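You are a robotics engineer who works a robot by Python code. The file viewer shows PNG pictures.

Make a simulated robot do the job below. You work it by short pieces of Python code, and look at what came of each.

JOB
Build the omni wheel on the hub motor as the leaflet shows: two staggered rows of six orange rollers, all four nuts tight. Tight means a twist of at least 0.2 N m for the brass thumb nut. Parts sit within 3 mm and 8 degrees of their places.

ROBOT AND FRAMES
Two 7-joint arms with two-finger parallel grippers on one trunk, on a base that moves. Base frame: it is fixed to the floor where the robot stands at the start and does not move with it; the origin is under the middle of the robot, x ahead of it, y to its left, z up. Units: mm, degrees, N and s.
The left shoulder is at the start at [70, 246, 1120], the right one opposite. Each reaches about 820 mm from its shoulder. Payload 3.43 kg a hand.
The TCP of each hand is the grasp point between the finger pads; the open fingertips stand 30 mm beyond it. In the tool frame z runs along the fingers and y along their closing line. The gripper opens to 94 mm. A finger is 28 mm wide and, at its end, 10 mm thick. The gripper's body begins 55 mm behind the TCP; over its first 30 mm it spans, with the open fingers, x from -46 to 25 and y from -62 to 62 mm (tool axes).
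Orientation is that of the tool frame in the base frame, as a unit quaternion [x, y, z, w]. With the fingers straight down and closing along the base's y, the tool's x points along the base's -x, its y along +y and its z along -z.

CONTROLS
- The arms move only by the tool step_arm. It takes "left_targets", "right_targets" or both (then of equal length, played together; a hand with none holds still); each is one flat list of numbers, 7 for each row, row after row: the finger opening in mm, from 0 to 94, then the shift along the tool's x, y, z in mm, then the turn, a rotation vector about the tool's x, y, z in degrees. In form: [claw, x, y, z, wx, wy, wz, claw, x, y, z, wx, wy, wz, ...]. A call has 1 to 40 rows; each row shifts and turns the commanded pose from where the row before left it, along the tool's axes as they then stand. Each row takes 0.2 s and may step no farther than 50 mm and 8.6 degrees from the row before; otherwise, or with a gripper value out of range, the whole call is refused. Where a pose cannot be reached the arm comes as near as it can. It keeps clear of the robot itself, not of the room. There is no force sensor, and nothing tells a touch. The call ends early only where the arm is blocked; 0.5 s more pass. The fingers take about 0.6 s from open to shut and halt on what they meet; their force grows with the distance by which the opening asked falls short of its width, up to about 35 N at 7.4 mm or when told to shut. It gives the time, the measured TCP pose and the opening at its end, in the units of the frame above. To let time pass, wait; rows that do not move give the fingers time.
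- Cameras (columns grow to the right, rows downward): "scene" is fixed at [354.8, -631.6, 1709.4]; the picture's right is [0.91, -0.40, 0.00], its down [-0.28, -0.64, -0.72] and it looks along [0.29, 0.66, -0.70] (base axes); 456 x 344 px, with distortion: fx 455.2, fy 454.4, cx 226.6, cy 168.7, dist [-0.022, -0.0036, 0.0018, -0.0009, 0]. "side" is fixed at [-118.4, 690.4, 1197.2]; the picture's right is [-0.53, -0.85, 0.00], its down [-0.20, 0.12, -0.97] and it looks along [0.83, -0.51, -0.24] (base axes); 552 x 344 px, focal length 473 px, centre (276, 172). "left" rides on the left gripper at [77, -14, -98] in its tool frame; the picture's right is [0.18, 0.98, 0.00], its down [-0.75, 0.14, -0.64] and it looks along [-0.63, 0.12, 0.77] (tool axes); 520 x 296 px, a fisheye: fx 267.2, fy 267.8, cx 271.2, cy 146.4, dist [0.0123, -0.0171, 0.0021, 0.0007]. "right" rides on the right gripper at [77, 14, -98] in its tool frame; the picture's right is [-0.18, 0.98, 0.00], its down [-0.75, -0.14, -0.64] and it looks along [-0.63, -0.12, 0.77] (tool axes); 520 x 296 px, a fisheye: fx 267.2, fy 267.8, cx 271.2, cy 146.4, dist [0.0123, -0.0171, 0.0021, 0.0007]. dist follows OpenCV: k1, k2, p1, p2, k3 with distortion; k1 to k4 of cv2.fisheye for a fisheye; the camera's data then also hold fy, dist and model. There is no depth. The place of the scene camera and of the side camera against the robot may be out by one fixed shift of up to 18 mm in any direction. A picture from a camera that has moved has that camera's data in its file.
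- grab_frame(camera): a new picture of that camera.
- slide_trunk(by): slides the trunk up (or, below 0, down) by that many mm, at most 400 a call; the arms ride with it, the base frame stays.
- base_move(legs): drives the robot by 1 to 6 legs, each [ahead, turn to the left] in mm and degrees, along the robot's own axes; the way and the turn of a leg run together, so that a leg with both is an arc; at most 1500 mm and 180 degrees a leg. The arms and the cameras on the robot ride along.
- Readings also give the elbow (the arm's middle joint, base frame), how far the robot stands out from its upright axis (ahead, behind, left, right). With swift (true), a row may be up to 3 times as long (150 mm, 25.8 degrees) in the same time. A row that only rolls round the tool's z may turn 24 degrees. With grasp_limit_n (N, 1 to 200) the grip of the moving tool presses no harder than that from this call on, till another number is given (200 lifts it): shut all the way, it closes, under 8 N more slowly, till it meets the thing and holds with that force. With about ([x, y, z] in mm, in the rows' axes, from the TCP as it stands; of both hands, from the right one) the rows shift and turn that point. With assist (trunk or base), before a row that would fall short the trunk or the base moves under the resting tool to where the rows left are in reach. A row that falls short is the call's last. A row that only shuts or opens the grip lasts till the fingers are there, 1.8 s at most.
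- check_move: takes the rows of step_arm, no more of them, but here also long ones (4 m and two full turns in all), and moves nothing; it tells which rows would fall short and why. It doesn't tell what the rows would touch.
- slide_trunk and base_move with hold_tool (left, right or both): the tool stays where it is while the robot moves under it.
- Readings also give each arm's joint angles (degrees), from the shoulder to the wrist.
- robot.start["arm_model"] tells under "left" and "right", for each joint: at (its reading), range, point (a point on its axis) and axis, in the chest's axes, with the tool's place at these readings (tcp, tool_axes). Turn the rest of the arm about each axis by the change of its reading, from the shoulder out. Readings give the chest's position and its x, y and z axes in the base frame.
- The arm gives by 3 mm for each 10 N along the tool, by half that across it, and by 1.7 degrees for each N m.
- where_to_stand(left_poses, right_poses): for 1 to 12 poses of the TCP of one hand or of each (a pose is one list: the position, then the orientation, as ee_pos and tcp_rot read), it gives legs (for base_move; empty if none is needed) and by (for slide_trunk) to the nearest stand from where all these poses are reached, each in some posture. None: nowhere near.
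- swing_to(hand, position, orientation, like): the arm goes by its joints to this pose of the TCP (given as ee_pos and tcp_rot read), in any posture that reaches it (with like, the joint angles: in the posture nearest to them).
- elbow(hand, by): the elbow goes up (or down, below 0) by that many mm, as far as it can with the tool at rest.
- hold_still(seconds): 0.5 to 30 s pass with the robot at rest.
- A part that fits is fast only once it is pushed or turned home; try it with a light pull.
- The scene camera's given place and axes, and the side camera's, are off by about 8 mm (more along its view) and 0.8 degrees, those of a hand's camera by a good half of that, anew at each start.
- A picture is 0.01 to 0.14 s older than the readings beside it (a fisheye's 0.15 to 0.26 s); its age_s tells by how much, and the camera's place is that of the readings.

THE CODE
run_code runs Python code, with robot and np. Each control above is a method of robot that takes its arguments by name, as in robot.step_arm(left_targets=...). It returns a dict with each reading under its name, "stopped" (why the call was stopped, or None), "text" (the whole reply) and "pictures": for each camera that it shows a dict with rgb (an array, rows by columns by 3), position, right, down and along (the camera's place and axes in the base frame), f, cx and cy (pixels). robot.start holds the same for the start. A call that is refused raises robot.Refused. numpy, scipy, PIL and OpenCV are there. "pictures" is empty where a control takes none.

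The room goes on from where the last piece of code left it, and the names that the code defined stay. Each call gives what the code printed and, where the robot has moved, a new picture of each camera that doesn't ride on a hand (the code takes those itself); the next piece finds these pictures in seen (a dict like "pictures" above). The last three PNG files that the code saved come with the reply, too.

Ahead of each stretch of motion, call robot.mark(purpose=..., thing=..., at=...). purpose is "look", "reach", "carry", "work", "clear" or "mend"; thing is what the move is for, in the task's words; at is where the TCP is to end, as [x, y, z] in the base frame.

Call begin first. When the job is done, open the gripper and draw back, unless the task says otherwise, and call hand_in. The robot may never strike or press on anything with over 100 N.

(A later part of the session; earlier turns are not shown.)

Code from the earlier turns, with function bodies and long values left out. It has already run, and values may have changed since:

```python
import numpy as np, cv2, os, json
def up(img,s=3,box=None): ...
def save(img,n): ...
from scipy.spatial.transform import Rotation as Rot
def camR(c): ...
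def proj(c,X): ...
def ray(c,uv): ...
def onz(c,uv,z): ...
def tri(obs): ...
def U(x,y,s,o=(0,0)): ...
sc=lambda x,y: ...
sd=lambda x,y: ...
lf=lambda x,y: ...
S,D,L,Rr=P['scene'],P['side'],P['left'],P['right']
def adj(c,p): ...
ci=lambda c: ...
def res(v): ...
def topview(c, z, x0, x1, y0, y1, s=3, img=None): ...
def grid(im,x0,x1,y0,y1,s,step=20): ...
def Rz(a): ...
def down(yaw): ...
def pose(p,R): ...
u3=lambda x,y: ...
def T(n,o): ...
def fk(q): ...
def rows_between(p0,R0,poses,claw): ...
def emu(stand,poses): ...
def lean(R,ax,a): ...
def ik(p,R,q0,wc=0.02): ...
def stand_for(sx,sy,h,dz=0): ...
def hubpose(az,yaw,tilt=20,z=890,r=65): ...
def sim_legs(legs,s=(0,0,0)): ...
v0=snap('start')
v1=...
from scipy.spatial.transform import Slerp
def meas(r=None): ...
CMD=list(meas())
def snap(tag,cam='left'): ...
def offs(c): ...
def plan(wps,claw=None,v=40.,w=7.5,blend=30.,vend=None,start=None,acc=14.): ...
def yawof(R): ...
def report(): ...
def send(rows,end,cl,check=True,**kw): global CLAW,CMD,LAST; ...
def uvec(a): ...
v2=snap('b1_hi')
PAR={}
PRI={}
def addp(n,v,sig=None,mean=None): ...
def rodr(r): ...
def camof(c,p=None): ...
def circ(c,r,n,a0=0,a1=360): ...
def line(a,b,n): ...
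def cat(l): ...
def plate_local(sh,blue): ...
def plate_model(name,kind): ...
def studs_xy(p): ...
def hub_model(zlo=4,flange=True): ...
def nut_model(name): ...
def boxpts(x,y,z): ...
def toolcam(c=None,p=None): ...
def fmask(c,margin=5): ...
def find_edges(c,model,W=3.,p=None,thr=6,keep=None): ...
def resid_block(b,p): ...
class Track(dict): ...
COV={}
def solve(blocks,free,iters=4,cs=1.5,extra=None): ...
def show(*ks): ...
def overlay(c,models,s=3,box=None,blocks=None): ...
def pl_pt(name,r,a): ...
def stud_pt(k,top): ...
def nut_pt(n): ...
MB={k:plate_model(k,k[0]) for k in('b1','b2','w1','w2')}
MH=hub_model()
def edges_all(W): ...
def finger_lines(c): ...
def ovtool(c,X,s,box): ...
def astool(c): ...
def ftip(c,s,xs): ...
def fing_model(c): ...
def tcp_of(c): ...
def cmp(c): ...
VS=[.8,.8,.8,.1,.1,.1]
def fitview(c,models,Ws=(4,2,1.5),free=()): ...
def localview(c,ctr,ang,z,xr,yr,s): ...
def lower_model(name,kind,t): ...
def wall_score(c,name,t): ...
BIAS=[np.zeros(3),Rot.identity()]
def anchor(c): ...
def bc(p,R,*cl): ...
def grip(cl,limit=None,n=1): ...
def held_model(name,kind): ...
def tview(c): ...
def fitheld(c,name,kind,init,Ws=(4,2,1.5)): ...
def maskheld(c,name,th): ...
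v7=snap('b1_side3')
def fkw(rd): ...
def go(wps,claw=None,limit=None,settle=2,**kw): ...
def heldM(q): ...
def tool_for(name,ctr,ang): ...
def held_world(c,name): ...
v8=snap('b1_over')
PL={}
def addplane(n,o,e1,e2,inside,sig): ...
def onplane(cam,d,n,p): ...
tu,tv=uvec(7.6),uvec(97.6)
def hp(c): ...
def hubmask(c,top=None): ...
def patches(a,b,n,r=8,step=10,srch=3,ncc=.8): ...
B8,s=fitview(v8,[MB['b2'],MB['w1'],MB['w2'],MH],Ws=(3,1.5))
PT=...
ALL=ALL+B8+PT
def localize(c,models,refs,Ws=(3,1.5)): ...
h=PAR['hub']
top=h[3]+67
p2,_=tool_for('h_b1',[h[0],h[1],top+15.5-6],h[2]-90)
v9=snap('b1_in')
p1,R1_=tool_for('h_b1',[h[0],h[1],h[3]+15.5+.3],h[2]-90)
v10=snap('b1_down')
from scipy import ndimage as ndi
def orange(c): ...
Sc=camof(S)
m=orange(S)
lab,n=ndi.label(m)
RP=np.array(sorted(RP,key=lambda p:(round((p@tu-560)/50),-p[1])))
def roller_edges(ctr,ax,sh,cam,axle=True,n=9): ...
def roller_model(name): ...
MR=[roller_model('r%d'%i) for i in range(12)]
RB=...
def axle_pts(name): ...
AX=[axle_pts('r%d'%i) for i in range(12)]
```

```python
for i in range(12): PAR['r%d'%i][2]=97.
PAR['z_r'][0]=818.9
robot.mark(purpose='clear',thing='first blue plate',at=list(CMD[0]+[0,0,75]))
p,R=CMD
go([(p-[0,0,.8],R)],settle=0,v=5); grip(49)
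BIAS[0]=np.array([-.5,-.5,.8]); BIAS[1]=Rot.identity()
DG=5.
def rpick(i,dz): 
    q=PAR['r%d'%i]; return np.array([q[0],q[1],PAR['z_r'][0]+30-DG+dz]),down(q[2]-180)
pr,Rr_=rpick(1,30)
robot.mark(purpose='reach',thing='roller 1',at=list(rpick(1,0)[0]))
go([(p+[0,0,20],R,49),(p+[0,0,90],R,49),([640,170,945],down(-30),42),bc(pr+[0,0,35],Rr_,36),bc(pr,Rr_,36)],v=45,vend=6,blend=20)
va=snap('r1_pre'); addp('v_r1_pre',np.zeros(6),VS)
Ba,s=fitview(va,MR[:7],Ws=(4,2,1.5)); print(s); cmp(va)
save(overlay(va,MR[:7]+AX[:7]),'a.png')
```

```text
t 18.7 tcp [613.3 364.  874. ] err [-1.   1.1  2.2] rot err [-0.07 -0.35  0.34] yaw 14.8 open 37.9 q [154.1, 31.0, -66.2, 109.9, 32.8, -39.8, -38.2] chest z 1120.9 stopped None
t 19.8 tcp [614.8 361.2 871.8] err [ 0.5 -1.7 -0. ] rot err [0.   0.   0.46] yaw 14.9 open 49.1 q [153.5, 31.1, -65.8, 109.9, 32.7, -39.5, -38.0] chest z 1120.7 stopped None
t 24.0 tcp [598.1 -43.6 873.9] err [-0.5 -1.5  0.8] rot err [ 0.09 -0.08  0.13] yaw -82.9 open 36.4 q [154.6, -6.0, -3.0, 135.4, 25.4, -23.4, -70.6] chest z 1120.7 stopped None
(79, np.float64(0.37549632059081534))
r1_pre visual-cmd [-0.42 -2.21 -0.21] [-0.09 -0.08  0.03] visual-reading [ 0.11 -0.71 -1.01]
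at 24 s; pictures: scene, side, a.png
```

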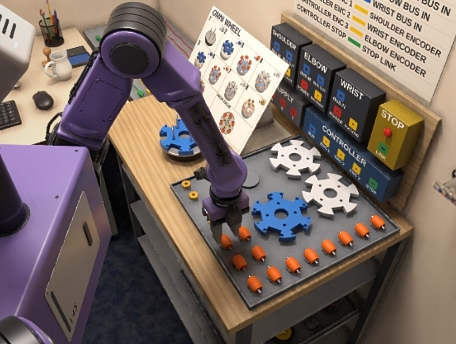

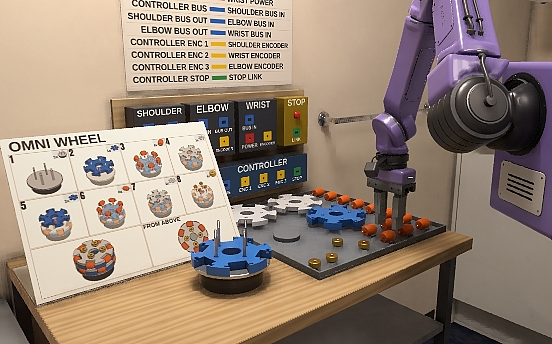

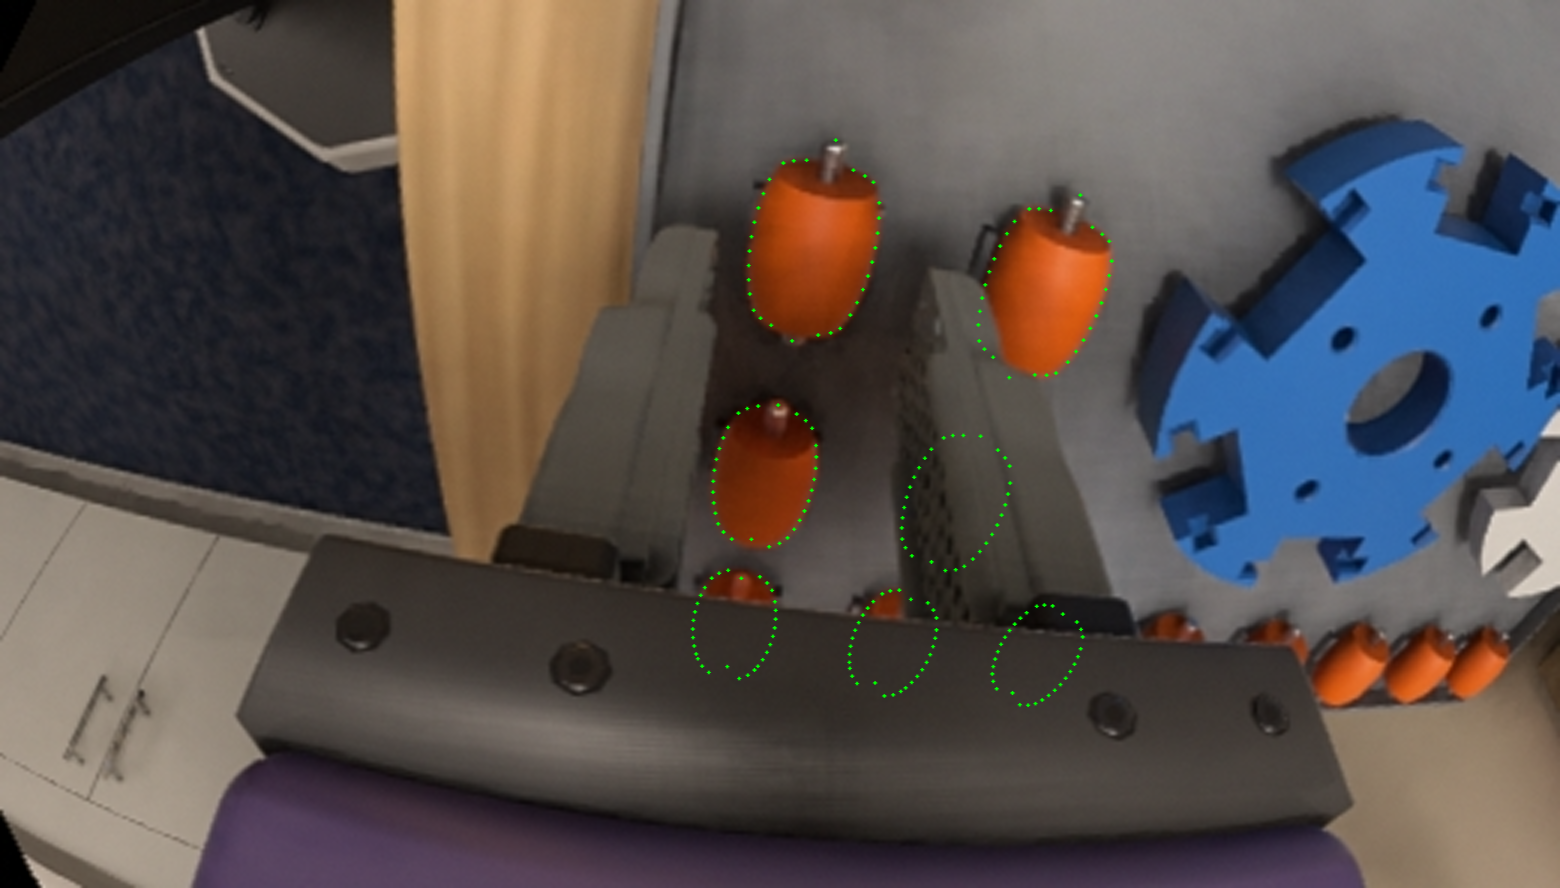

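```python
for i in range(12): PRI['r%d'%i]=(PAR['r%d'%i].copy(),np.array([5,5,.7]))
for W in(3,1.5):
    Ba=[find_edges(va,m,W) for m in MR+[MB['b2'],MB['w2']]]; Ba=[b for b in Ba if len(b['idx'])>6]
    print(solve(ALL+RB+Ba,[k for k in PAR if k not in('h_tmp',)],2))
ALL=ALL+RB+Ba
show('he','hub','z_b','z_w','z_r','sh_r','sh_b','sh_hub','r1','r3','b2','fing','pl_table'); cmp(va)
cam=camof(va); print([onz(cam,u3(*xy),z)[0].round() for z in(150,200,300) for xy in[(198,30),(212,78),(345,168),(395,165)]])
anchor(va); pr,Rr_=rpick(1,0)
go([bc(pr+[0,0,15],Rr_),bc(pr,Rr_)],v=14,blend=5,vend=4,settle=0)
grip(21)
```

```text
(5436, np.float64(0.21992735718792955))
(5432, np.float64(0.21957121036358201))
he [ 0.45  0.04  1.19 -0.52  0.13 -0.14] +- [0.31 0.45 0.54 0.05 0.06 0.05]
hub [621.32 332.09  14.49 841.  ] +- [0.53 0.58 0.09 0.81]
z_b [831.67] +- [0.81]
z_w [826.87] +- [0.82]
z_r [818.71] +- [0.83]
sh_r [12.97 10.61 15.36  2.   24.  ] +- [0.05 0.08 0.09 0.5  3.  ]
sh_b [74.56 50.07 17.11 18.04 35.9   3.46] +- [0.15 0.1  0.05 0.05 0.08 0.03]
sh_hub [70.95 36.01  2.82 66.98] +- [0.15 0.08 0.02 0.35]
r1 [598.4  -43.12  96.81] +- [0.51 0.58 0.42]
r3 [649.96 -36.76  97.24] +- [0.53 0.58 0.52]
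b2 [756.99 -23.94 -15.09] +- [0.64 0.59 0.09]
fing [ 0.78 13.83 29.84] +- [0.1  0.07 0.48]
pl_table [-2.69 -0.    0.  ] +- [0.87 0.   0.  ]
r1_pre visual-cmd [-0.3  -2.12  0.3 ] [-0.09 -0.02 -0.05] visual-reading [ 0.23 -0.62 -0.5 ]
[array([-101., -253.,  150.]), array([ -77., -314.,  150.]), array([ 131., -405.,  150.]), array([ 200., -388.,  150.]), array([ -60., -236.,  200.]), array([ -37., -293.,  200.]), array([ 158., -378.,  200.]), array([ 222., -363.,  200.]), array([  23., -202.,  300.]), array([  43., -251.,  300.]), array([ 212., -325.,  300.]), array([ 268., -312.,  300.])]
t 25.0 tcp [598.7 -41.2 843.7] err [-0.  -0.2  0.3] rot err [-0.25 -0.03  0.36] yaw -82.8 open 36.4 q [148.2, -4.0, -2.8, 134.1, 23.9, -17.2, -72.9] chest z 1120.7 stopped None
t 25.9 tcp [598.3 -42.6 844.6] err [-0.4 -1.6  1.2] rot err [0.14 0.23 0.36] yaw -82.8 open 24.4 q [147.9, -4.4, -2.8, 133.7, 24.1, -18.0, -72.5] chest z 1120.7 stopped None
at 26 s; pictures: scene, side
```

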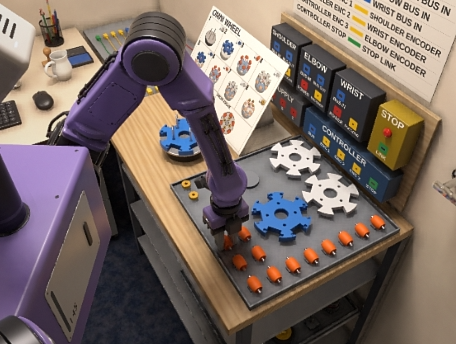

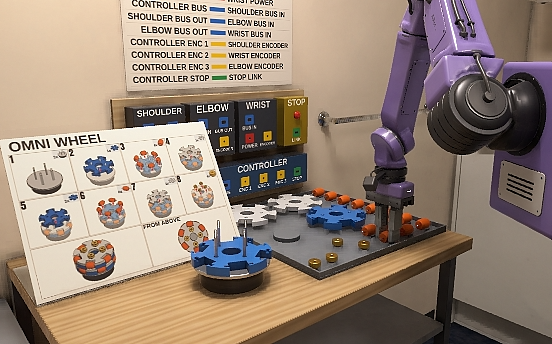

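```python
def hr_model(name):
    def f(p,cam):
        q=p[name]; ax=rodr([0,q[3],q[4]])@[1,0,0]; X,T_=roller_edges(q[:3],ax,p['sh_r'],cam)
        r0,r1,hl,ra,al=p['sh_r']; l=[(X,T_)]
        d=cam['position']-q[:3]; n=np.cross(ax,d); n/=np.linalg.norm(n); e=np.cross(n,ax)
        for s in(-1,1): l.append(line(q[:3]+ax*(hl+1.5)+s*ra*n,q[:3]+ax*(al-1)+s*ra*n,5))
        a=np.radians([-50,-30,-10,10,30,50.]); rad=np.cos(a)[:,None]*e+np.sin(a)[:,None]*n; l.append((q[:3]+hl*ax+r1*rad,np.cross(ax,rad)/1.))
        return cat(l)
    return f
def fitroller(c,name='hr',init=(0,0,25,0,0),Ws=(4,2,1.5)):
    addp(name,init,[3,.3,3,3,2]); t=astool(c); t['mask']=fmask(c,1)
    for W in Ws:
        B=find_edges(t,hr_model(name),W); s=solve([B],[name],3)
    print('roller in hand',s); show(name); return B
vb=snap('r1_grip'); Hr=fitroller(vb)
save(overlay(astool(vb),[hr_model('hr')],8,(200,40,340,160)),'a.png')
addp('s1',[PAR['hub'][0],PAR['hub'][1],PAR['hub'][2]-90]); addp('z_s1',[PAR['hub'][3]+15.7])
def seat_pose(st,az_k,yaw0,tilt=25,hq=None,dz=0,dr=0):
    s=PAR[st]; az=s[2]+60*az_k; u=uvec(az); t=uvec(az+90); hq=PAR['hr'] if hq is None else np.array(hq,float)
    yaw=az-90+180*round((yaw0-(az-90))/180)
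    C=np.array([s[0],s[1],PAR['z_'+st][0]-2.7+dz])+(64+dr)*u
    R=Rot.from_rotvec(t*tilt,degrees=True)*down(yaw)*Rot.from_rotvec([0,hq[3],hq[4]],degrees=True).inv()
    return C-R.apply(hq[:3]),R
def carry_wps(st,k,yaw0,tilt=25,lift=45,via=None):
    p,R=CMD; ph,Rh=seat_pose(st,k,yaw0,tilt,dz=14,dr=3); az=PAR[st][2]+60*k; u=uvec(az)
    pre=ph+u*14+[0,0,36]; wps=[(p+[0,0,lift],R)]
    Rm=Slerp([0,1],Rot.concatenate([R,Rh]))
    if u[1]>-.3:   # beyond the studs: pass over them
        zc=962; pre[2]=max(pre[2],zc-8); mid=np.array([.5*(p[0]+pre[0]) if via is None else via[0],215 if via is None else via[1],zc]); wps+=[(mid,Rm(.65))]
        wps+=[(np.r_[pre[:2],zc],Rh)]
    else:
        wps+=[([650,150,max(925,pre[2])] if via is None else list(via)+[max(925,pre[2])],Rm(.6)),(pre,Rh)]
    return wps+[bc(ph,Rh)]
for k,y0 in enumerate([14,-105,-45,14,-105,-45]):
    rows,_,_=plan(carry_wps('s1',k,y0),v=45,vend=6,blend=20)
    print(k,len(rows),robot.check_move(left_targets=[float(x) for r_ in rows for x in r_])['text'][:250])
```

```text
roller in hand (23, np.float64(0.6230305322715559))
hr [ 0.41 -0.15 24.45 -1.88 -1.33] +- [0.31 0.16 0.55 0.42 0.42]
0 18 every row is in reach
1 14 every row is in reach
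2 16 every row is in reach
3 19 every row is in reach
4 15 left hand would fall short: row 4, 5, 6, 7, 8, 9, 10, 11, 12 (row 4: joint 4 at its end (1 is at the shoulder); short by 18.0 mm and 2.0 degrees; another posture of the arm reaches the last pose; with assist the robot looks for a place from which the
5 13 left hand would fall short: row 9, 10 (row 9: joint 4 at its end (1 is at the shoulder); short by 38.0 mm and 4.0 degrees; the last pose is in reach with the trunk moved by 50.0 mm; with assist the robot looks for a place from which the rows are in r
at 26 s; pictures: scene, side, a.png
```

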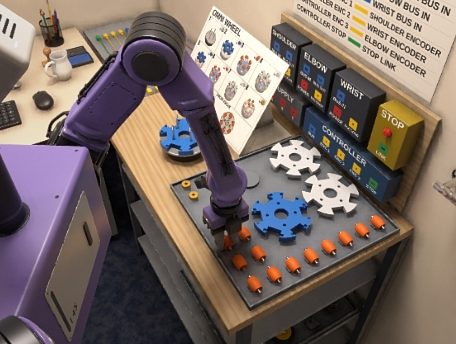

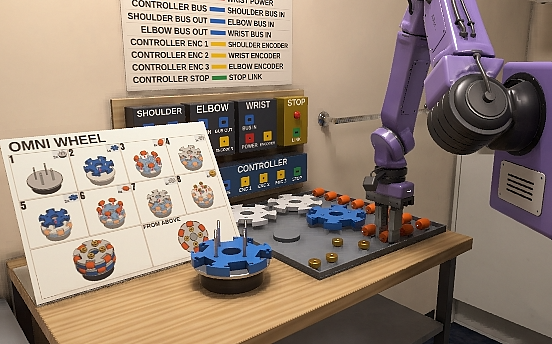

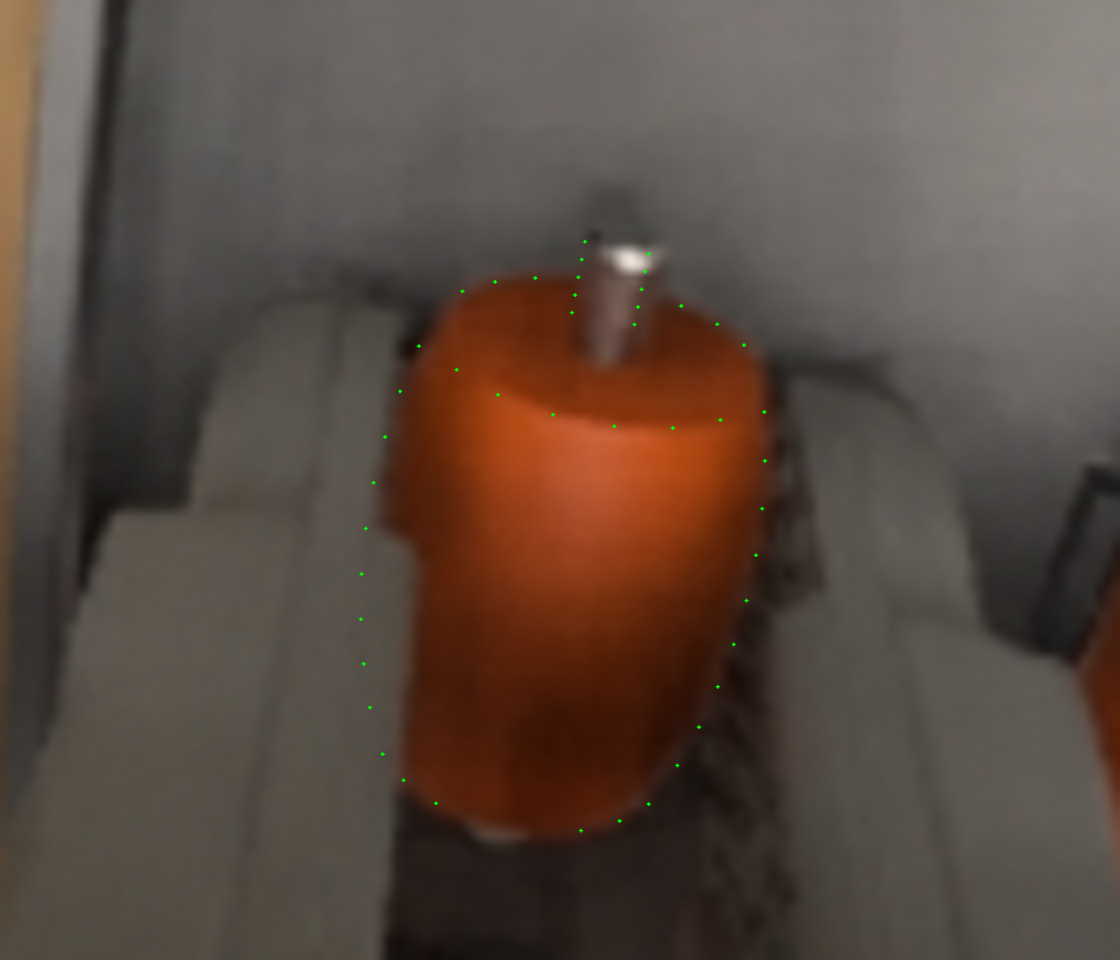

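```python
def rmask(c):
    m=np.zeros(c['rgb'].shape[:2],np.uint8); tc=toolcam(); h=c['rd']['left_opening']/2+.7
    for B in (boxpts([-14,0,14],[-h,-(h+10)],[30,20,5]),boxpts([-17,0,17],[-h,-(h+17)],[6,-20,-40,-56])):
        cv2.fillConvexPoly(m,cv2.convexHull(proj(tc,B).round().astype(np.int32)),1)
    return cv2.dilate(m,np.ones((5,5),np.uint8))
def fitroller(c,name='hr',init=(0,0,25,0,0),Ws=(4,2,1.5),free=()):
    addp(name,init,[3,.3,3,3,2]); t=astool(c); t['mask']=rmask(c)
    for W in Ws:
        B=find_edges(t,hr_model(name),W,thr=4); s=solve([B],[name],3)
    print('roller in hand',s); show(name); return B
Hr=fitroller(vb)
print(solve(ALL+[Hr],['sh_r','hr','z_r'],3)); show('sh_r','hr')
save(overlay(astool(vb),[hr_model('hr')],8,(200,40,340,160)),'a.png')
def carry_wps(st,k,yaw0,tilt=25,lift=45,via=None,start=None):
    p,R=start or CMD; ph,Rh=seat_pose(st,k,yaw0,tilt,dz=14,dr=3); az=PAR[st][2]+60*k; u=uvec(az)
    pre=ph+u*10+[0,0,28]; wps=[(p+[0,0,lift],R)] if lift else []
    Rm=Slerp([0,1],Rot.concatenate([R,Rh]))
    if u[1]>-.3:   # beyond the studs: pass over them
        zc=960; mid=np.array([max(640,.5*(p[0]+pre[0])) if via is None else via[0],215 if via is None else via[1],zc]); wps+=[(mid,Rm(.65))]
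        wps+=[(np.r_[pre[:2],zc],Rh)]
    else:
        wps+=[([650,150,max(925,pre[2])] if via is None else list(via)+[max(925,pre[2])],Rm(.6)),(pre,Rh)]
    return wps+[bc(ph,Rh)]
for dz in(100,130):
  for k,y0 in [(0,14),(1,-105),(2,-45),(3,14),(4,-105),(4,75),(5,-45)]:
    st=(CMD[0]+[0,0,dz],CMD[1]); rows,_,_=plan(carry_wps('s1',k,y0,lift=0,start=st),v=45,vend=6,blend=20,start=st)
    print(dz,k,len(rows),robot.check_move(left_targets=[float(x) for r_ in rows for x in r_])['text'][:200])
```

```text
roller in hand (32, np.float64(0.34552630904996157))
hr [ 0.38 -0.07 24.52 -1.83 -1.55] +- [0.3  0.13 0.53 0.41 0.32]
(5464, np.float64(0.21942144987962162))
sh_r [12.98 10.59 15.39  1.79 24.  ] +- [0.04 0.07 0.07 0.11 3.  ]
hr [ 0.41 -0.08 24.43 -1.77 -1.39] +- [0.32 0.13 0.55 0.47 0.34]
100 0 17 every row is in reach
100 1 13 every row is in reach
100 2 15 every row is in reach
100 3 18 every row is in reach
100 4 14 left hand would fall short: row 8, 9, 10, 11 (row 8: joint 1, 7 at its end (1 is at the shoulder); short by 40.0 mm and 3.0 degrees; another posture of the arm reaches the last pose; with assist the r
100 4 26 every row is in reach
100 5 12 every row is in reach
130 0 17 every row is in reach
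130 1 13 every row is in reach
130 2 15 every row is in reach
130 3 18 every row is in reach
130 4 14 every row is in reach
130 4 26 every row is in reach
130 5 12 every row is in reach
at 26 s; pictures: scene, side, a.png
```

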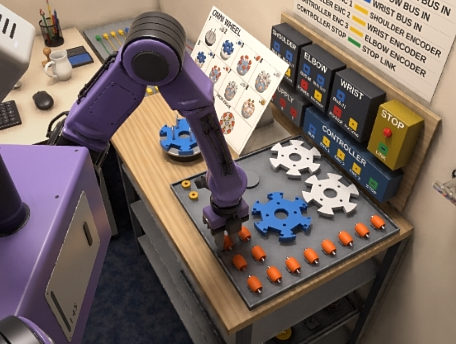

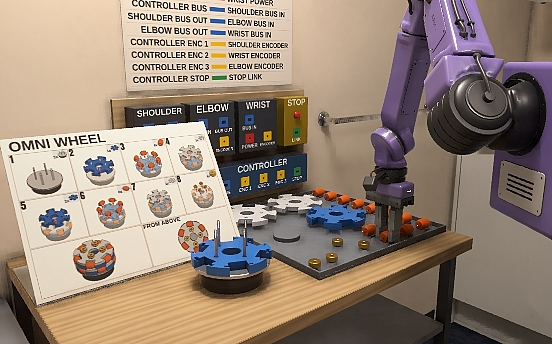

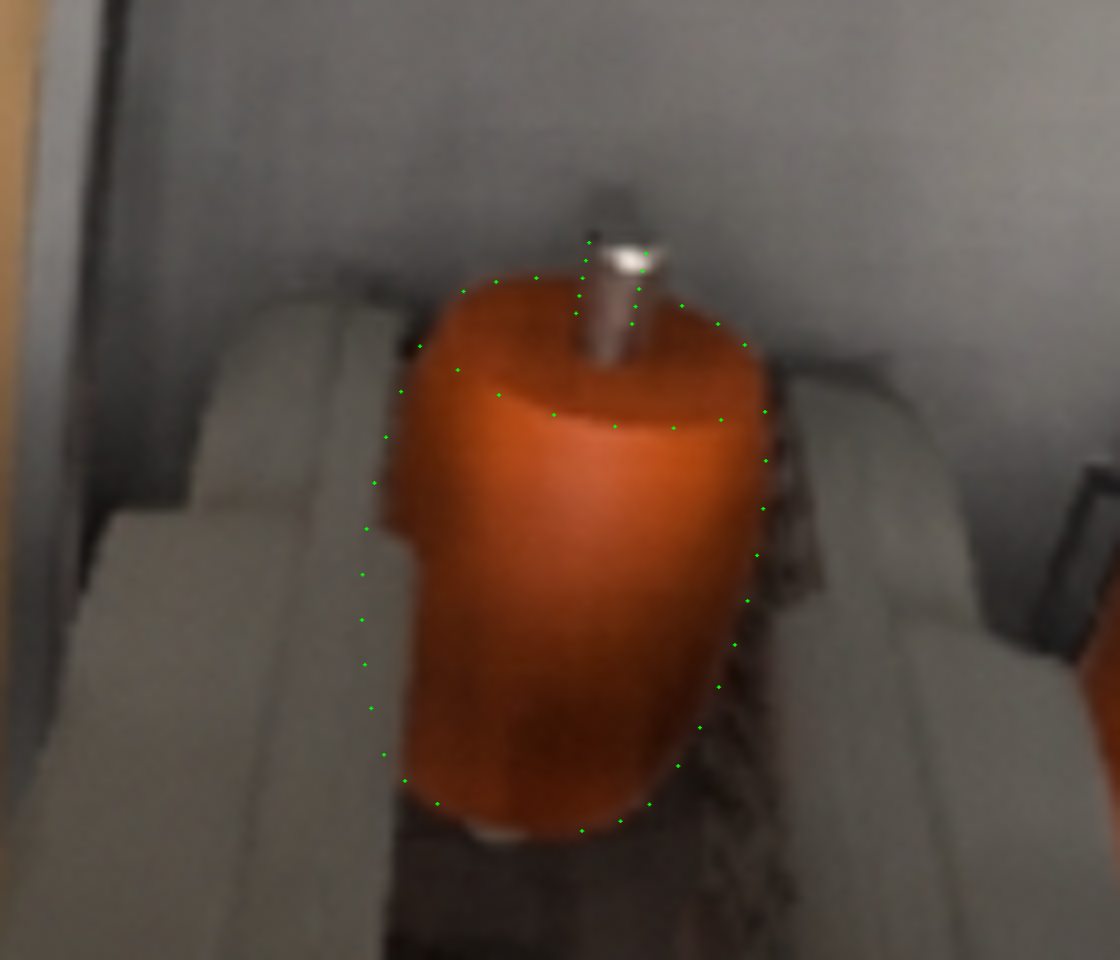

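```python
PAR['hr'][3:]=0
robot.mark(purpose='carry',thing='roller 1',at=list(seat_pose('s1',5,-45)[0]))
LAST=robot.slide_trunk(by=130); CMD=[CMD[0]+[0,0,130],CMD[1]]; report()
BIAS[0]=np.array([-.4,-1,.6]); BIAS[1]=Rot.identity()
go(carry_wps('s1',5,-45,lift=0),v=45,vend=6,blend=20)
vc=snap('r1_hov'); addp('v_r1_hov',np.zeros(6),VS)
def stack_model(st,kind):
    def f(p,cam):
        X,Tn=plate_local(p['sh_'+kind],kind=='b'); q=p[st]; M=rodr([0,0,q[2]]); return X@M.T+[q[0],q[1],p['z_'+st][0]],Tn@M.T
    return f
MS1=stack_model('s1','b')
Hr=fitroller(vc)
def mask_roller(c,name='hr'):
    m=fmask(c); X=hr_model(name)(PAR,toolcam())[0]; mm=np.zeros_like(m); cv2.fillConvexPoly(mm,cv2.convexHull(proj(toolcam(),X).round().astype(np.int32)),1)
    c['mask']=m|cv2.dilate(mm,np.ones((9,9),np.uint8))
mask_roller(vc)
MH1=hub_model(zlo=20,flange=False)
Bc,s=fitview(vc,[MS1,MH1],Ws=(5,3,1.5)); print(s); cmp(vc)
def both(c,ms,mt,s=3,box=None):
    im=overlay(c,ms,s,box); base=up(c['rgb'],s,box); im2=overlay(astool(c),mt,s,box); k=(im2!=base).any(2); im[k]=im2[k][:,[1,1,0]]; return im
save(both(vc,[MS1,MH1],[hr_model('hr')]),'a.png')
```

```text
t 28.1 tcp [599.7 -42.6 972.3] err [ 1.  -1.6 -1.1] rot err [0.14 0.23 0.36] yaw -82.8 open 24.4 q [147.8, -4.3, -2.8, 133.6, 23.9, -17.9, -72.4] chest z 1249.9 stopped None
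t 31.1 tcp [566.9 279.2 889.8] err [0.  0.5 0.2] rot err [-0.06 -0.27  0.  ] yaw -45.4 open 24.4 q [144.5, 43.8, -49.3, 134.5, -11.1, 38.5, -90.3] chest z 1249.8 stopped None
roller in hand (34, np.float64(0.3818926415026043))
hr [-0.01 -0.18 25.38 -1.5  -0.62] +- [0.3  0.12 0.51 0.43 0.3 ]
(126, np.float64(0.43794312927515916))
r1_hov visual-cmd [-0.   -0.89  0.02] [-0.24 -0.04 -0.02] visual-reading [-0.01 -1.43 -0.21]
at 31 s; pictures: scene, side, a.png
```

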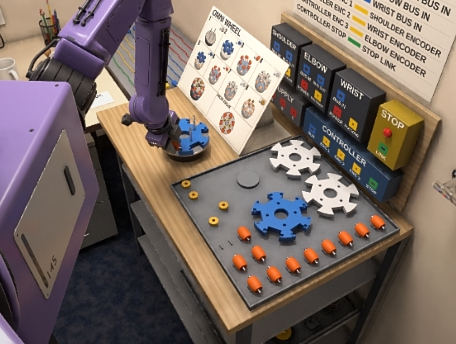

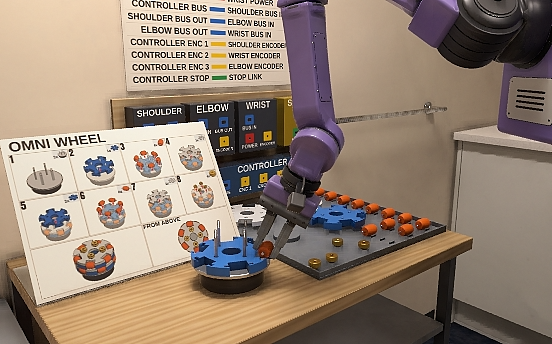

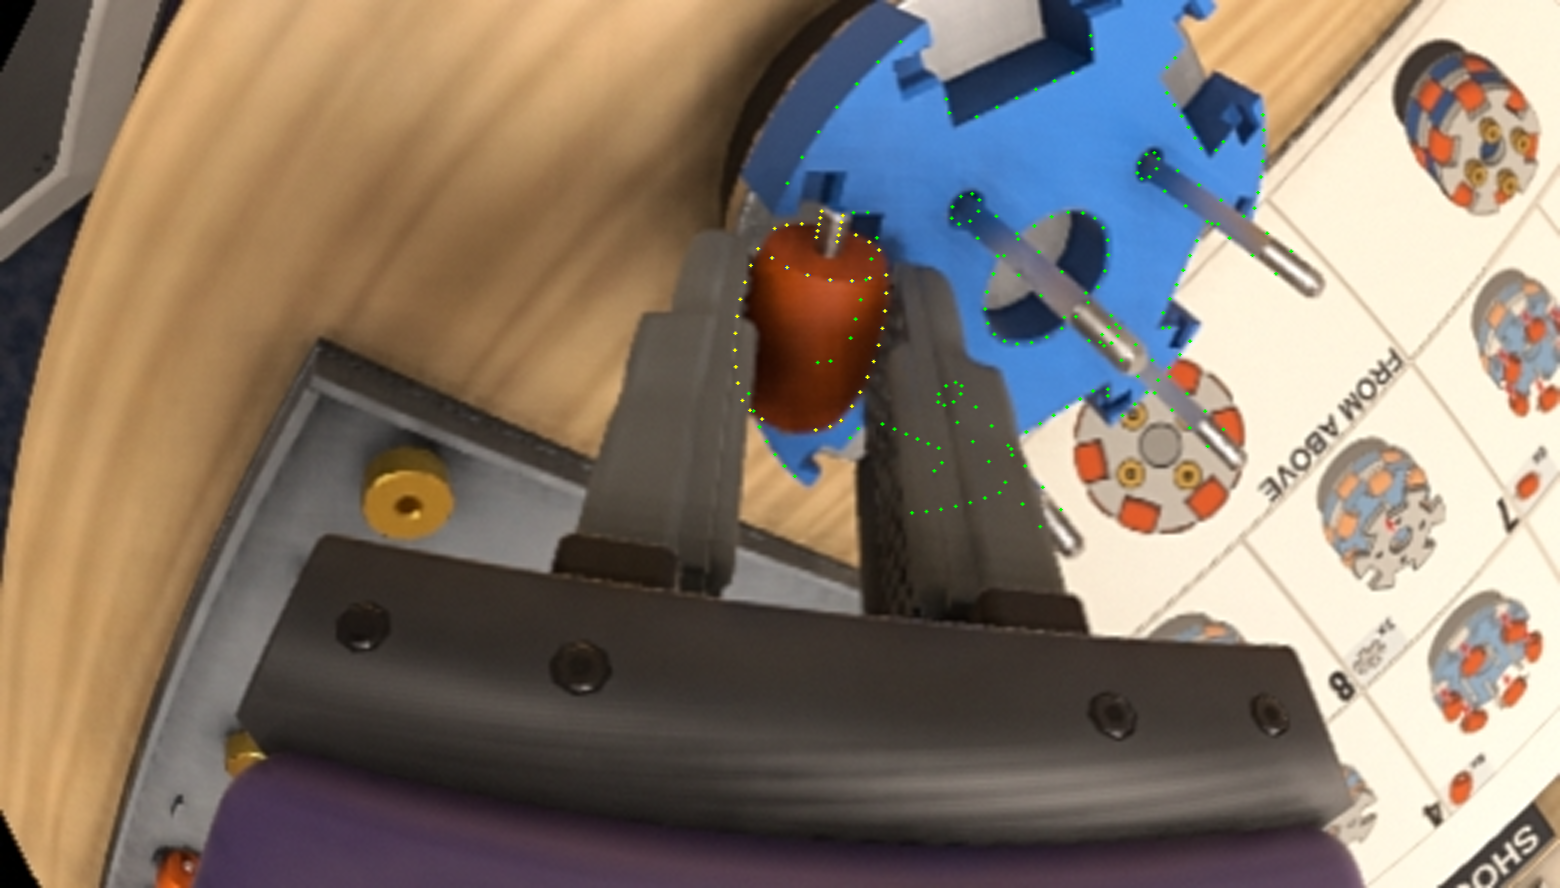

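```python
PRI['s1']=(PAR['s1'].copy(),np.array([.6,.6,.8])); PRI['z_s1']=(PAR['z_s1'].copy(),np.array([1.]))
def flange_part(c):
    cam=camof(c); h=PAR['hub']
    return find_edges(c,hub_model(zlo=20,flange=False),1.5)
Tc=[x for r_ in (v0,v7,v8) for n in('table','leaf') for x in patches(vc,r_,n,srch=3)]
print([(b['nm'],len(b['ua'])) for b in Tc])
print(solve(Bc+Tc,['v_r1_hov','s1','z_s1'],3)); show('s1','z_s1','hub'); cmp(vc)
def roller_rel(c,st,k,name='hr'):
    p,R=tcp_of(c); q=PAR[name]; s=PAR[st]; az=s[2]+60*k; C=p+R.apply(q[:3])-[s[0],s[1],PAR['z_'+st][0]]; ax=R.apply(rodr([0,q[3],q[4]])@[1,0,0])
    print('roller vs seat: radial %.2f axial %.2f centre above plate top %.2f; axis radial %.1f deg, pitch %.1f deg'%(C@uvec(az)-64,C@uvec(az+90),C[2],np.degrees(ax@uvec(az)),np.degrees(ax[2])))
roller_rel(vc,'s1',5)
PAR['hr'][3:]*=.4
anchor(vc)
go([bc(*seat_pose('s1',5,-45,dz=7,dr=0)),bc(*seat_pose('s1',5,-45,dz=1.6))],v=4,blend=2,vend=1)
vd=snap('r1_in'); addp('v_r1_in',np.zeros(6),VS); Hr=fitroller(vd); mask_roller(vd)
Bd,s=fitview(vd,[MS1,MH1],Ws=(4,2,1.5)); print(s); cmp(vd); roller_rel(vd,'s1',5)
save(up(vd['rgb'],8,(200,30,360,170)),'a.png')
```

```text
[(('r1_hov', 'start', 'table'), 75), (('r1_hov', 'b1_side3', 'leaf'), 20)]
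(126, np.float64(0.37958644939618624))
s1 [621.51 332.5  -75.3 ] +- [0.17 0.1  0.11]
z_s1 [857.67] +- [0.19]
hub [621.32 332.09  14.49 841.  ] +- [0.53 0.58 0.09 0.81]
r1_hov visual-cmd [ 0.42 -0.71  0.56] [-0.11 -0.11  0.  ] visual-reading [ 0.41 -1.25  0.33]
roller vs seat: radial 2.33 axial 0.77 centre above plate top 9.38; axis radial -0.3 deg, pitch -1.8 deg
t 32.4 tcp [568.4 279.8 878.5] err [ 0.1 -0.8 -0.6] rot err [ 0.18 -0.35  0.08] yaw -45.5 open 24.4 q [141.6, 45.5, -46.7, 132.9, -8.9, 40.0, -92.3] chest z 1250.0 stopped None
roller in hand (34, np.float64(0.4311954509626321))
hr [-0.8  -0.14 26.13 -2.94  0.13] +- [0.35 0.13 0.57 0.47 0.31]
(124, np.float64(0.34072251212042626))
r1_in visual-cmd [ 0.14 -1.51 -0.11] [ 0.09 -0.39  0.22] visual-reading [ 0.01 -0.73  0.48]
roller vs seat: radial 0.26 axial 1.14 centre above plate top -2.38; axis radial -1.1 deg, pitch -2.0 deg
at 32 s; pictures: scene, side, a.png
```

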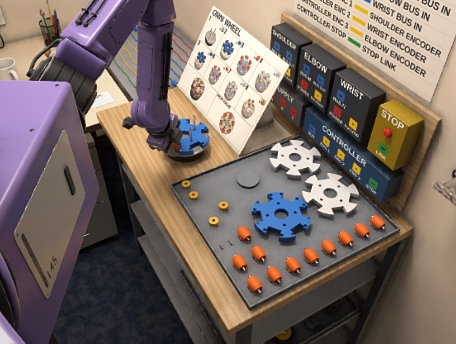

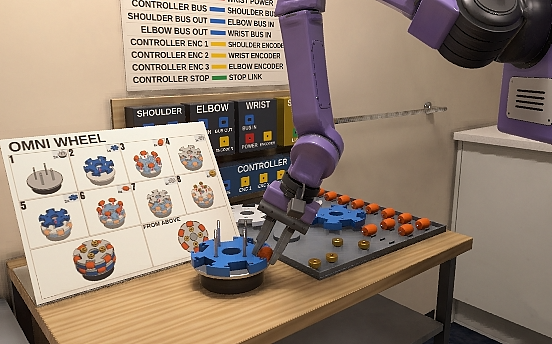

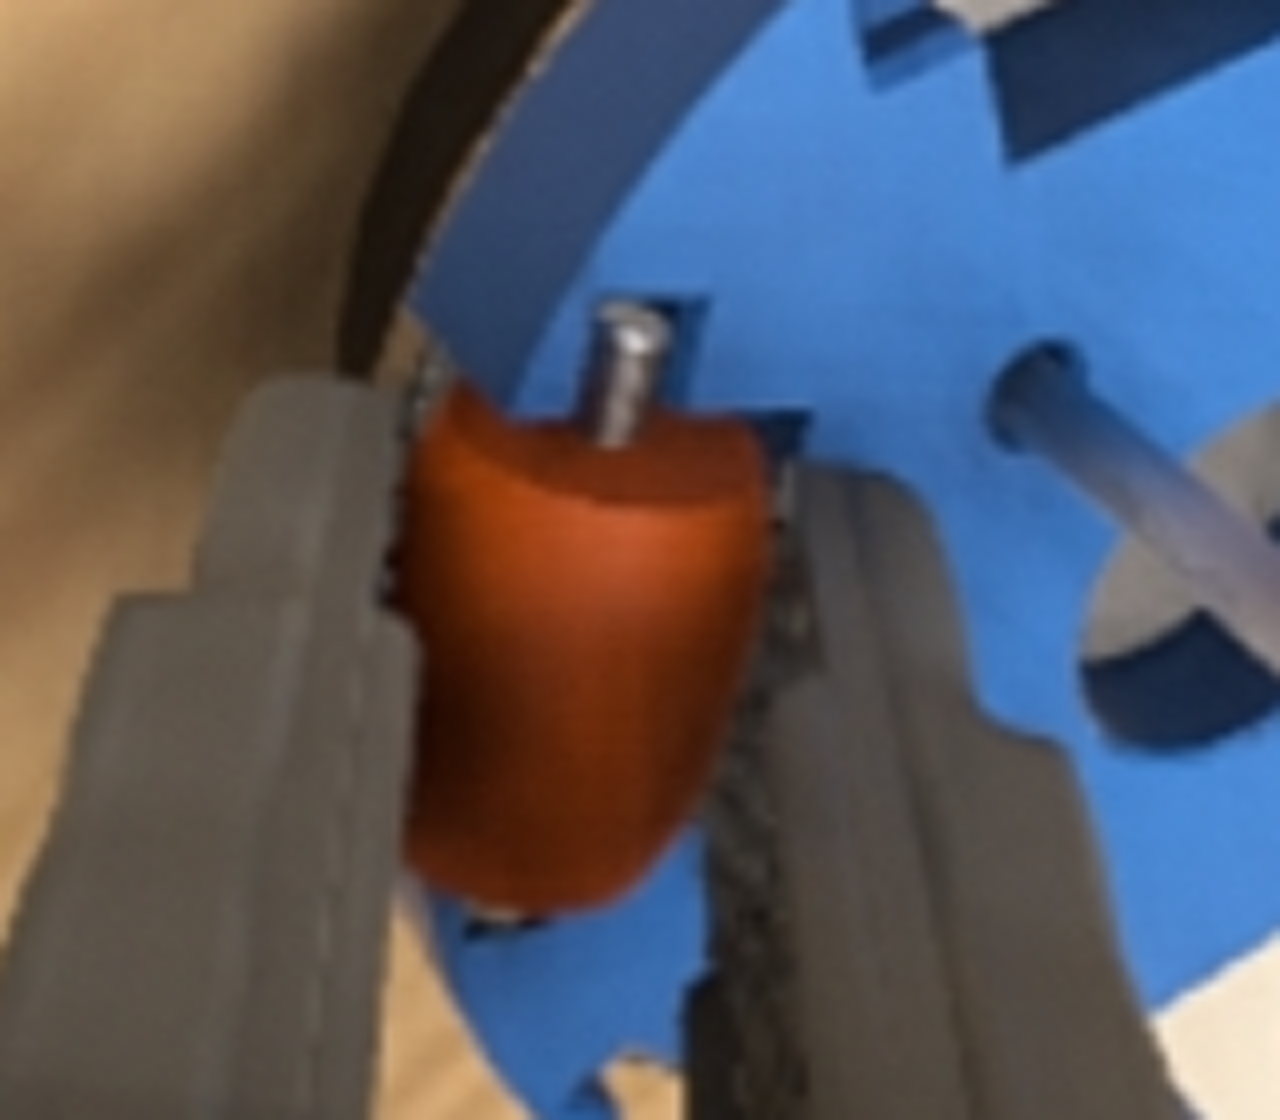

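```python
def release_roller(st,k):
    p,R=CMD; u=uvec(PAR[st][2]+60*k); y=R.apply([0,1,0]); y=y*np.sign(y@u)
    robot.mark(purpose='clear',thing='roller',at=list(p-R.apply([0,0,35])))
    rows=[[28]+list(R.inv().apply(y*.8))+[0,0,0],[31]+list(R.inv().apply(y*.8))+[0,0,0],[31,0,0,0,0,0,0]]
    send(rows,(p+1.6*y,R),31,check=False)
release_roller('s1',5)
ve=snap('r1_rel'); save(up(ve['rgb'],8,(200,30,360,170)),'a.png')
```

```text
t 33.4 tcp [566.2 279.7 878.7] err [-1.   0.1  0.3] rot err [-0.26 -0.19  0.19] yaw -45.3 open 31.2 q [141.8, 45.8, -47.0, 132.8, -9.4, 39.5, -92.0] chest z 1250.0 stopped None
at 33 s; pictures: scene, side, a.png
```

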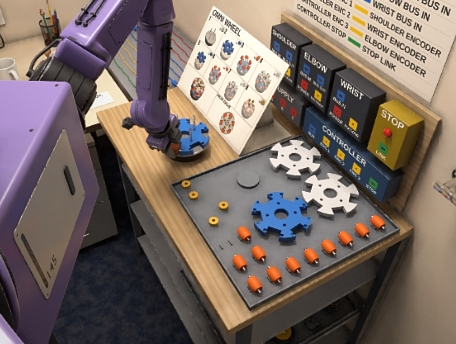

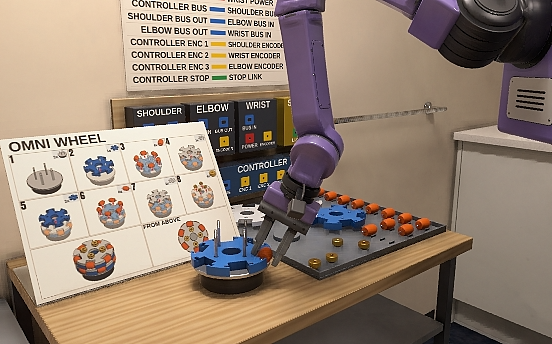

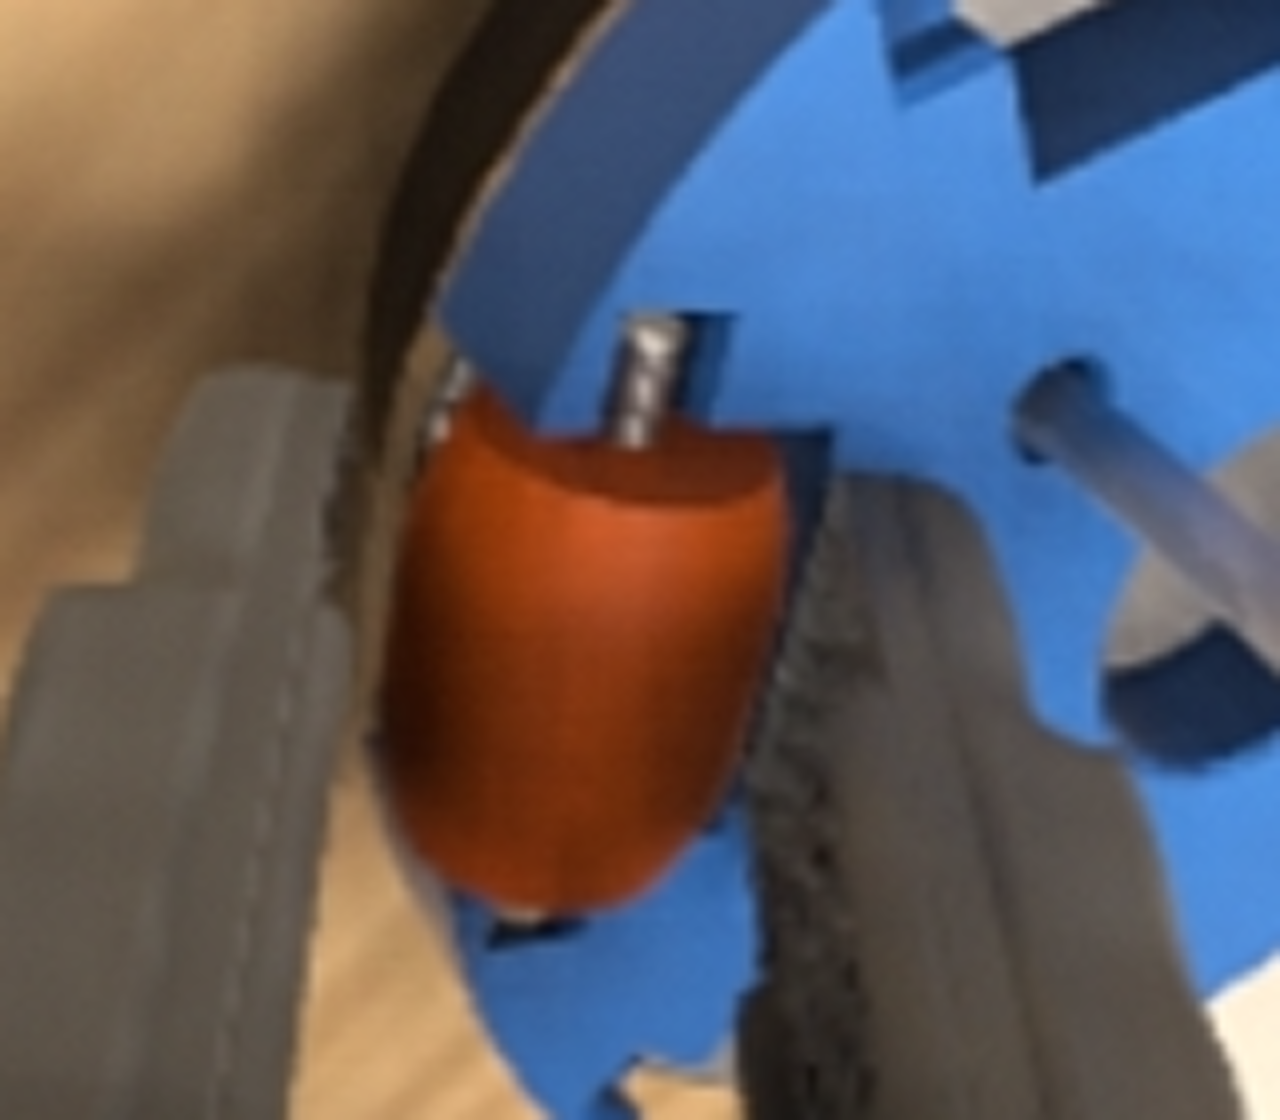

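```python
GONE={1}; NSNAP=[0]
def tagged(t):
    NSNAP[0]+=1; c=snap('%s_%d'%(t,NSNAP[0])); addp('v_'+c['tag'],np.zeros(6),VS); return c
def leave_wps(st,k,Rto,cl=36):
    p,R=CMD; u=uvec(PAR[st][2]+60*k); back=p-R.apply([0,0,26]); Rm=Slerp([0,1],Rot.concatenate([R,Rto]))
    if u[1]>-.3: return [(back,R,31),(np.r_[back[:2]+u[:2]*6,958],R,cl),([max(640,back[0]),200,958],Rm(.45),cl)]
    return [(back,R,31),([650,150,max(925,back[2]+10)],Rm(.4),cl)]
def tray_models():
    return [MR[i] for i in range(12) if i not in GONE]+[MB[k] for k in('b2','w1','w2') if k not in GONE]
def fetch_roller(i,n,pre,opening=36,lean_=0):
    pr,Rp=rpick(i,0)
    if lean_:
        C=pr+Rp.apply([0,0,25]); Rp=lean(Rp,'x',-lean_); pr=C-Rp.apply([0,0,25])
    BIAS[0]=np.array([-.3,-1.2,.5]); BIAS[1]=Rot.identity()
    robot.mark(purpose='reach',thing='roller %d'%n,at=list(pr))
    go(pre(Rp)+[bc(pr-Rp.apply([0,0,55]),Rp,opening),bc(pr,Rp,opening)],v=45,vend=4,blend=20,acc=12,settle=1)
    c=tagged('rp'); B,s=fitview(c,tray_models(),Ws=(4,2,1.5)); print(s); cmp(c)
    nm='r%d'%i; B=[find_edges(c,MR[i],2)]; c2=dict(c); c2['mask']=rmask(c); old=PAR[nm].copy(); PRI[nm]=(old,np.array([1,1,1.]))
    for W in(2,1.5): solve([find_edges(c2,MR[i],W)],[nm],2)
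    p,R=tcp_of(c); q=PAR[nm]; loc=R.inv().apply([q[0],q[1],PAR['z_r'][0]]-p); print('roller in tool frame',loc.round(2),'moved est',(q-old).round(2))
    if abs(loc[1])>1.8 or abs(loc[0])>3 or abs(loc[2]-25)>1.5:
        d=R.apply(loc-[0,0,25]); go([(CMD[0]+d,CMD[1])],v=4,settle=0); loc=np.array([0,0,25.])
    grip(21); GONE.add(i); assert 22.5<LAST['left_opening']<27, LAST['left_opening']
    addp('hr',[loc[0],0,loc[2],0,0]); return c
def fitroller(c,name='hr',Ws=(4,2,1.5),zs=.35):
    q=PAR[name].copy(); addp(name,[q[0],0,q[2],0,0],[1.5,.2,zs,1.,1.5]); t=astool(c); t['mask']=rmask(c)
    for W in Ws:
        B=find_edges(t,hr_model(name),W,thr=4); s=solve([B],[name],3)
    print('roller in hand',s,PAR[name].round(2)); return B
def bring_roller(st,k,yaw0,n,models,wps=None,**kw):
    robot.mark(purpose='carry',thing='roller %d'%n,at=list(seat_pose(st,k,yaw0)[0]))
    BIAS[0]=np.array([0,-.8,.3]); BIAS[1]=Rot.identity()
    go(wps() if wps else carry_wps(st,k,yaw0,**kw),v=45,vend=5,blend=20,acc=12)
    c=tagged('rh'); fitroller(c); mask_roller(c); B,s=fitview(c,models,Ws=(5,3,1.5)); print(s); cmp(c); roller_rel(c,st,k)
    save(both(c,models,[hr_model('hr')]),'a.png'); return c
def seat_roller(c,st,k,yaw0,models):
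    anchor(c); PAR['hr'][3:]*=.6
    d=PAR['hr'][2]; dz=max(.8,2.7-(13*.4226-(30-d)*.906+.15)+.6)
    go([bc(*seat_pose(st,k,yaw0,dz=7,dr=0)),bc(*seat_pose(st,k,yaw0,dz=dz))],v=4,blend=2,vend=1,settle=1)
    c=tagged('ri'); mask_roller(c); B,s=fitview(c,models,Ws=(4,2,1.5)); print(s); cmp(c); roller_rel(c,st,k)
    save(up(c['rgb'],6,(180,30,380,170)),'b.png'); return c
c=fetch_roller(2,2,lambda R:leave_wps('s1',5,R))
ch=bring_roller('s1',4,-105,2,[MS1,MH1])
```

```text
t 37.0 tcp [ 607.3 -107.2  843.8] err [0.7 0.8 0.6] rot err [ 0.25 -0.07  0.18] yaw -82.6 open 35.0 q [119.6, -11.0, 2.4, 113.8, 32.7, -7.1, -76.0] chest z 1249.7 stopped None
(228, np.float64(0.4014222338483148))
rp_1 visual-cmd [ 0.02 -1.89  0.31] [-0.03 -0.09  0.01] visual-reading [-0.65 -2.72 -0.28]
roller in tool frame [ 0.62 -0.16 24.81] moved est [ 0.12 -0.11 -0.51]
t 37.7 tcp [ 607.4 -107.3  843.6] err [0.8 0.7 0.4] rot err [ 0.25 -0.07  0.18] yaw -82.6 open 24.2 q [119.6, -11.1, 2.4, 113.8, 32.7, -7.1, -75.9] chest z 1249.7 stopped None
t 43.3 tcp [546.8 353.3 889.8] err [ 0.2  0.1 -1.4] rot err [0.06 0.11 0.08] yaw -105.2 open 24.2 q [140.0, 51.2, -69.8, 116.5, -95.9, 54.0, -85.2] chest z 1249.7 stopped None
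roller in hand (34, np.float64(0.41585215676531906)) [ 0.2  -0.27 24.92 -1.12 -0.46]
(134, np.float64(0.506943918850981))
rh_2 visual-cmd [-0.46 -0.68 -0.9 ] [-0.1   0.07 -0.04] visual-reading [-0.66 -0.83  0.45]
roller vs seat: radial 3.69 axial 0.49 centre above plate top 9.87; axis radial -0.1 deg, pitch -1.3 deg
at 43 s; pictures: scene, side, a.png
```

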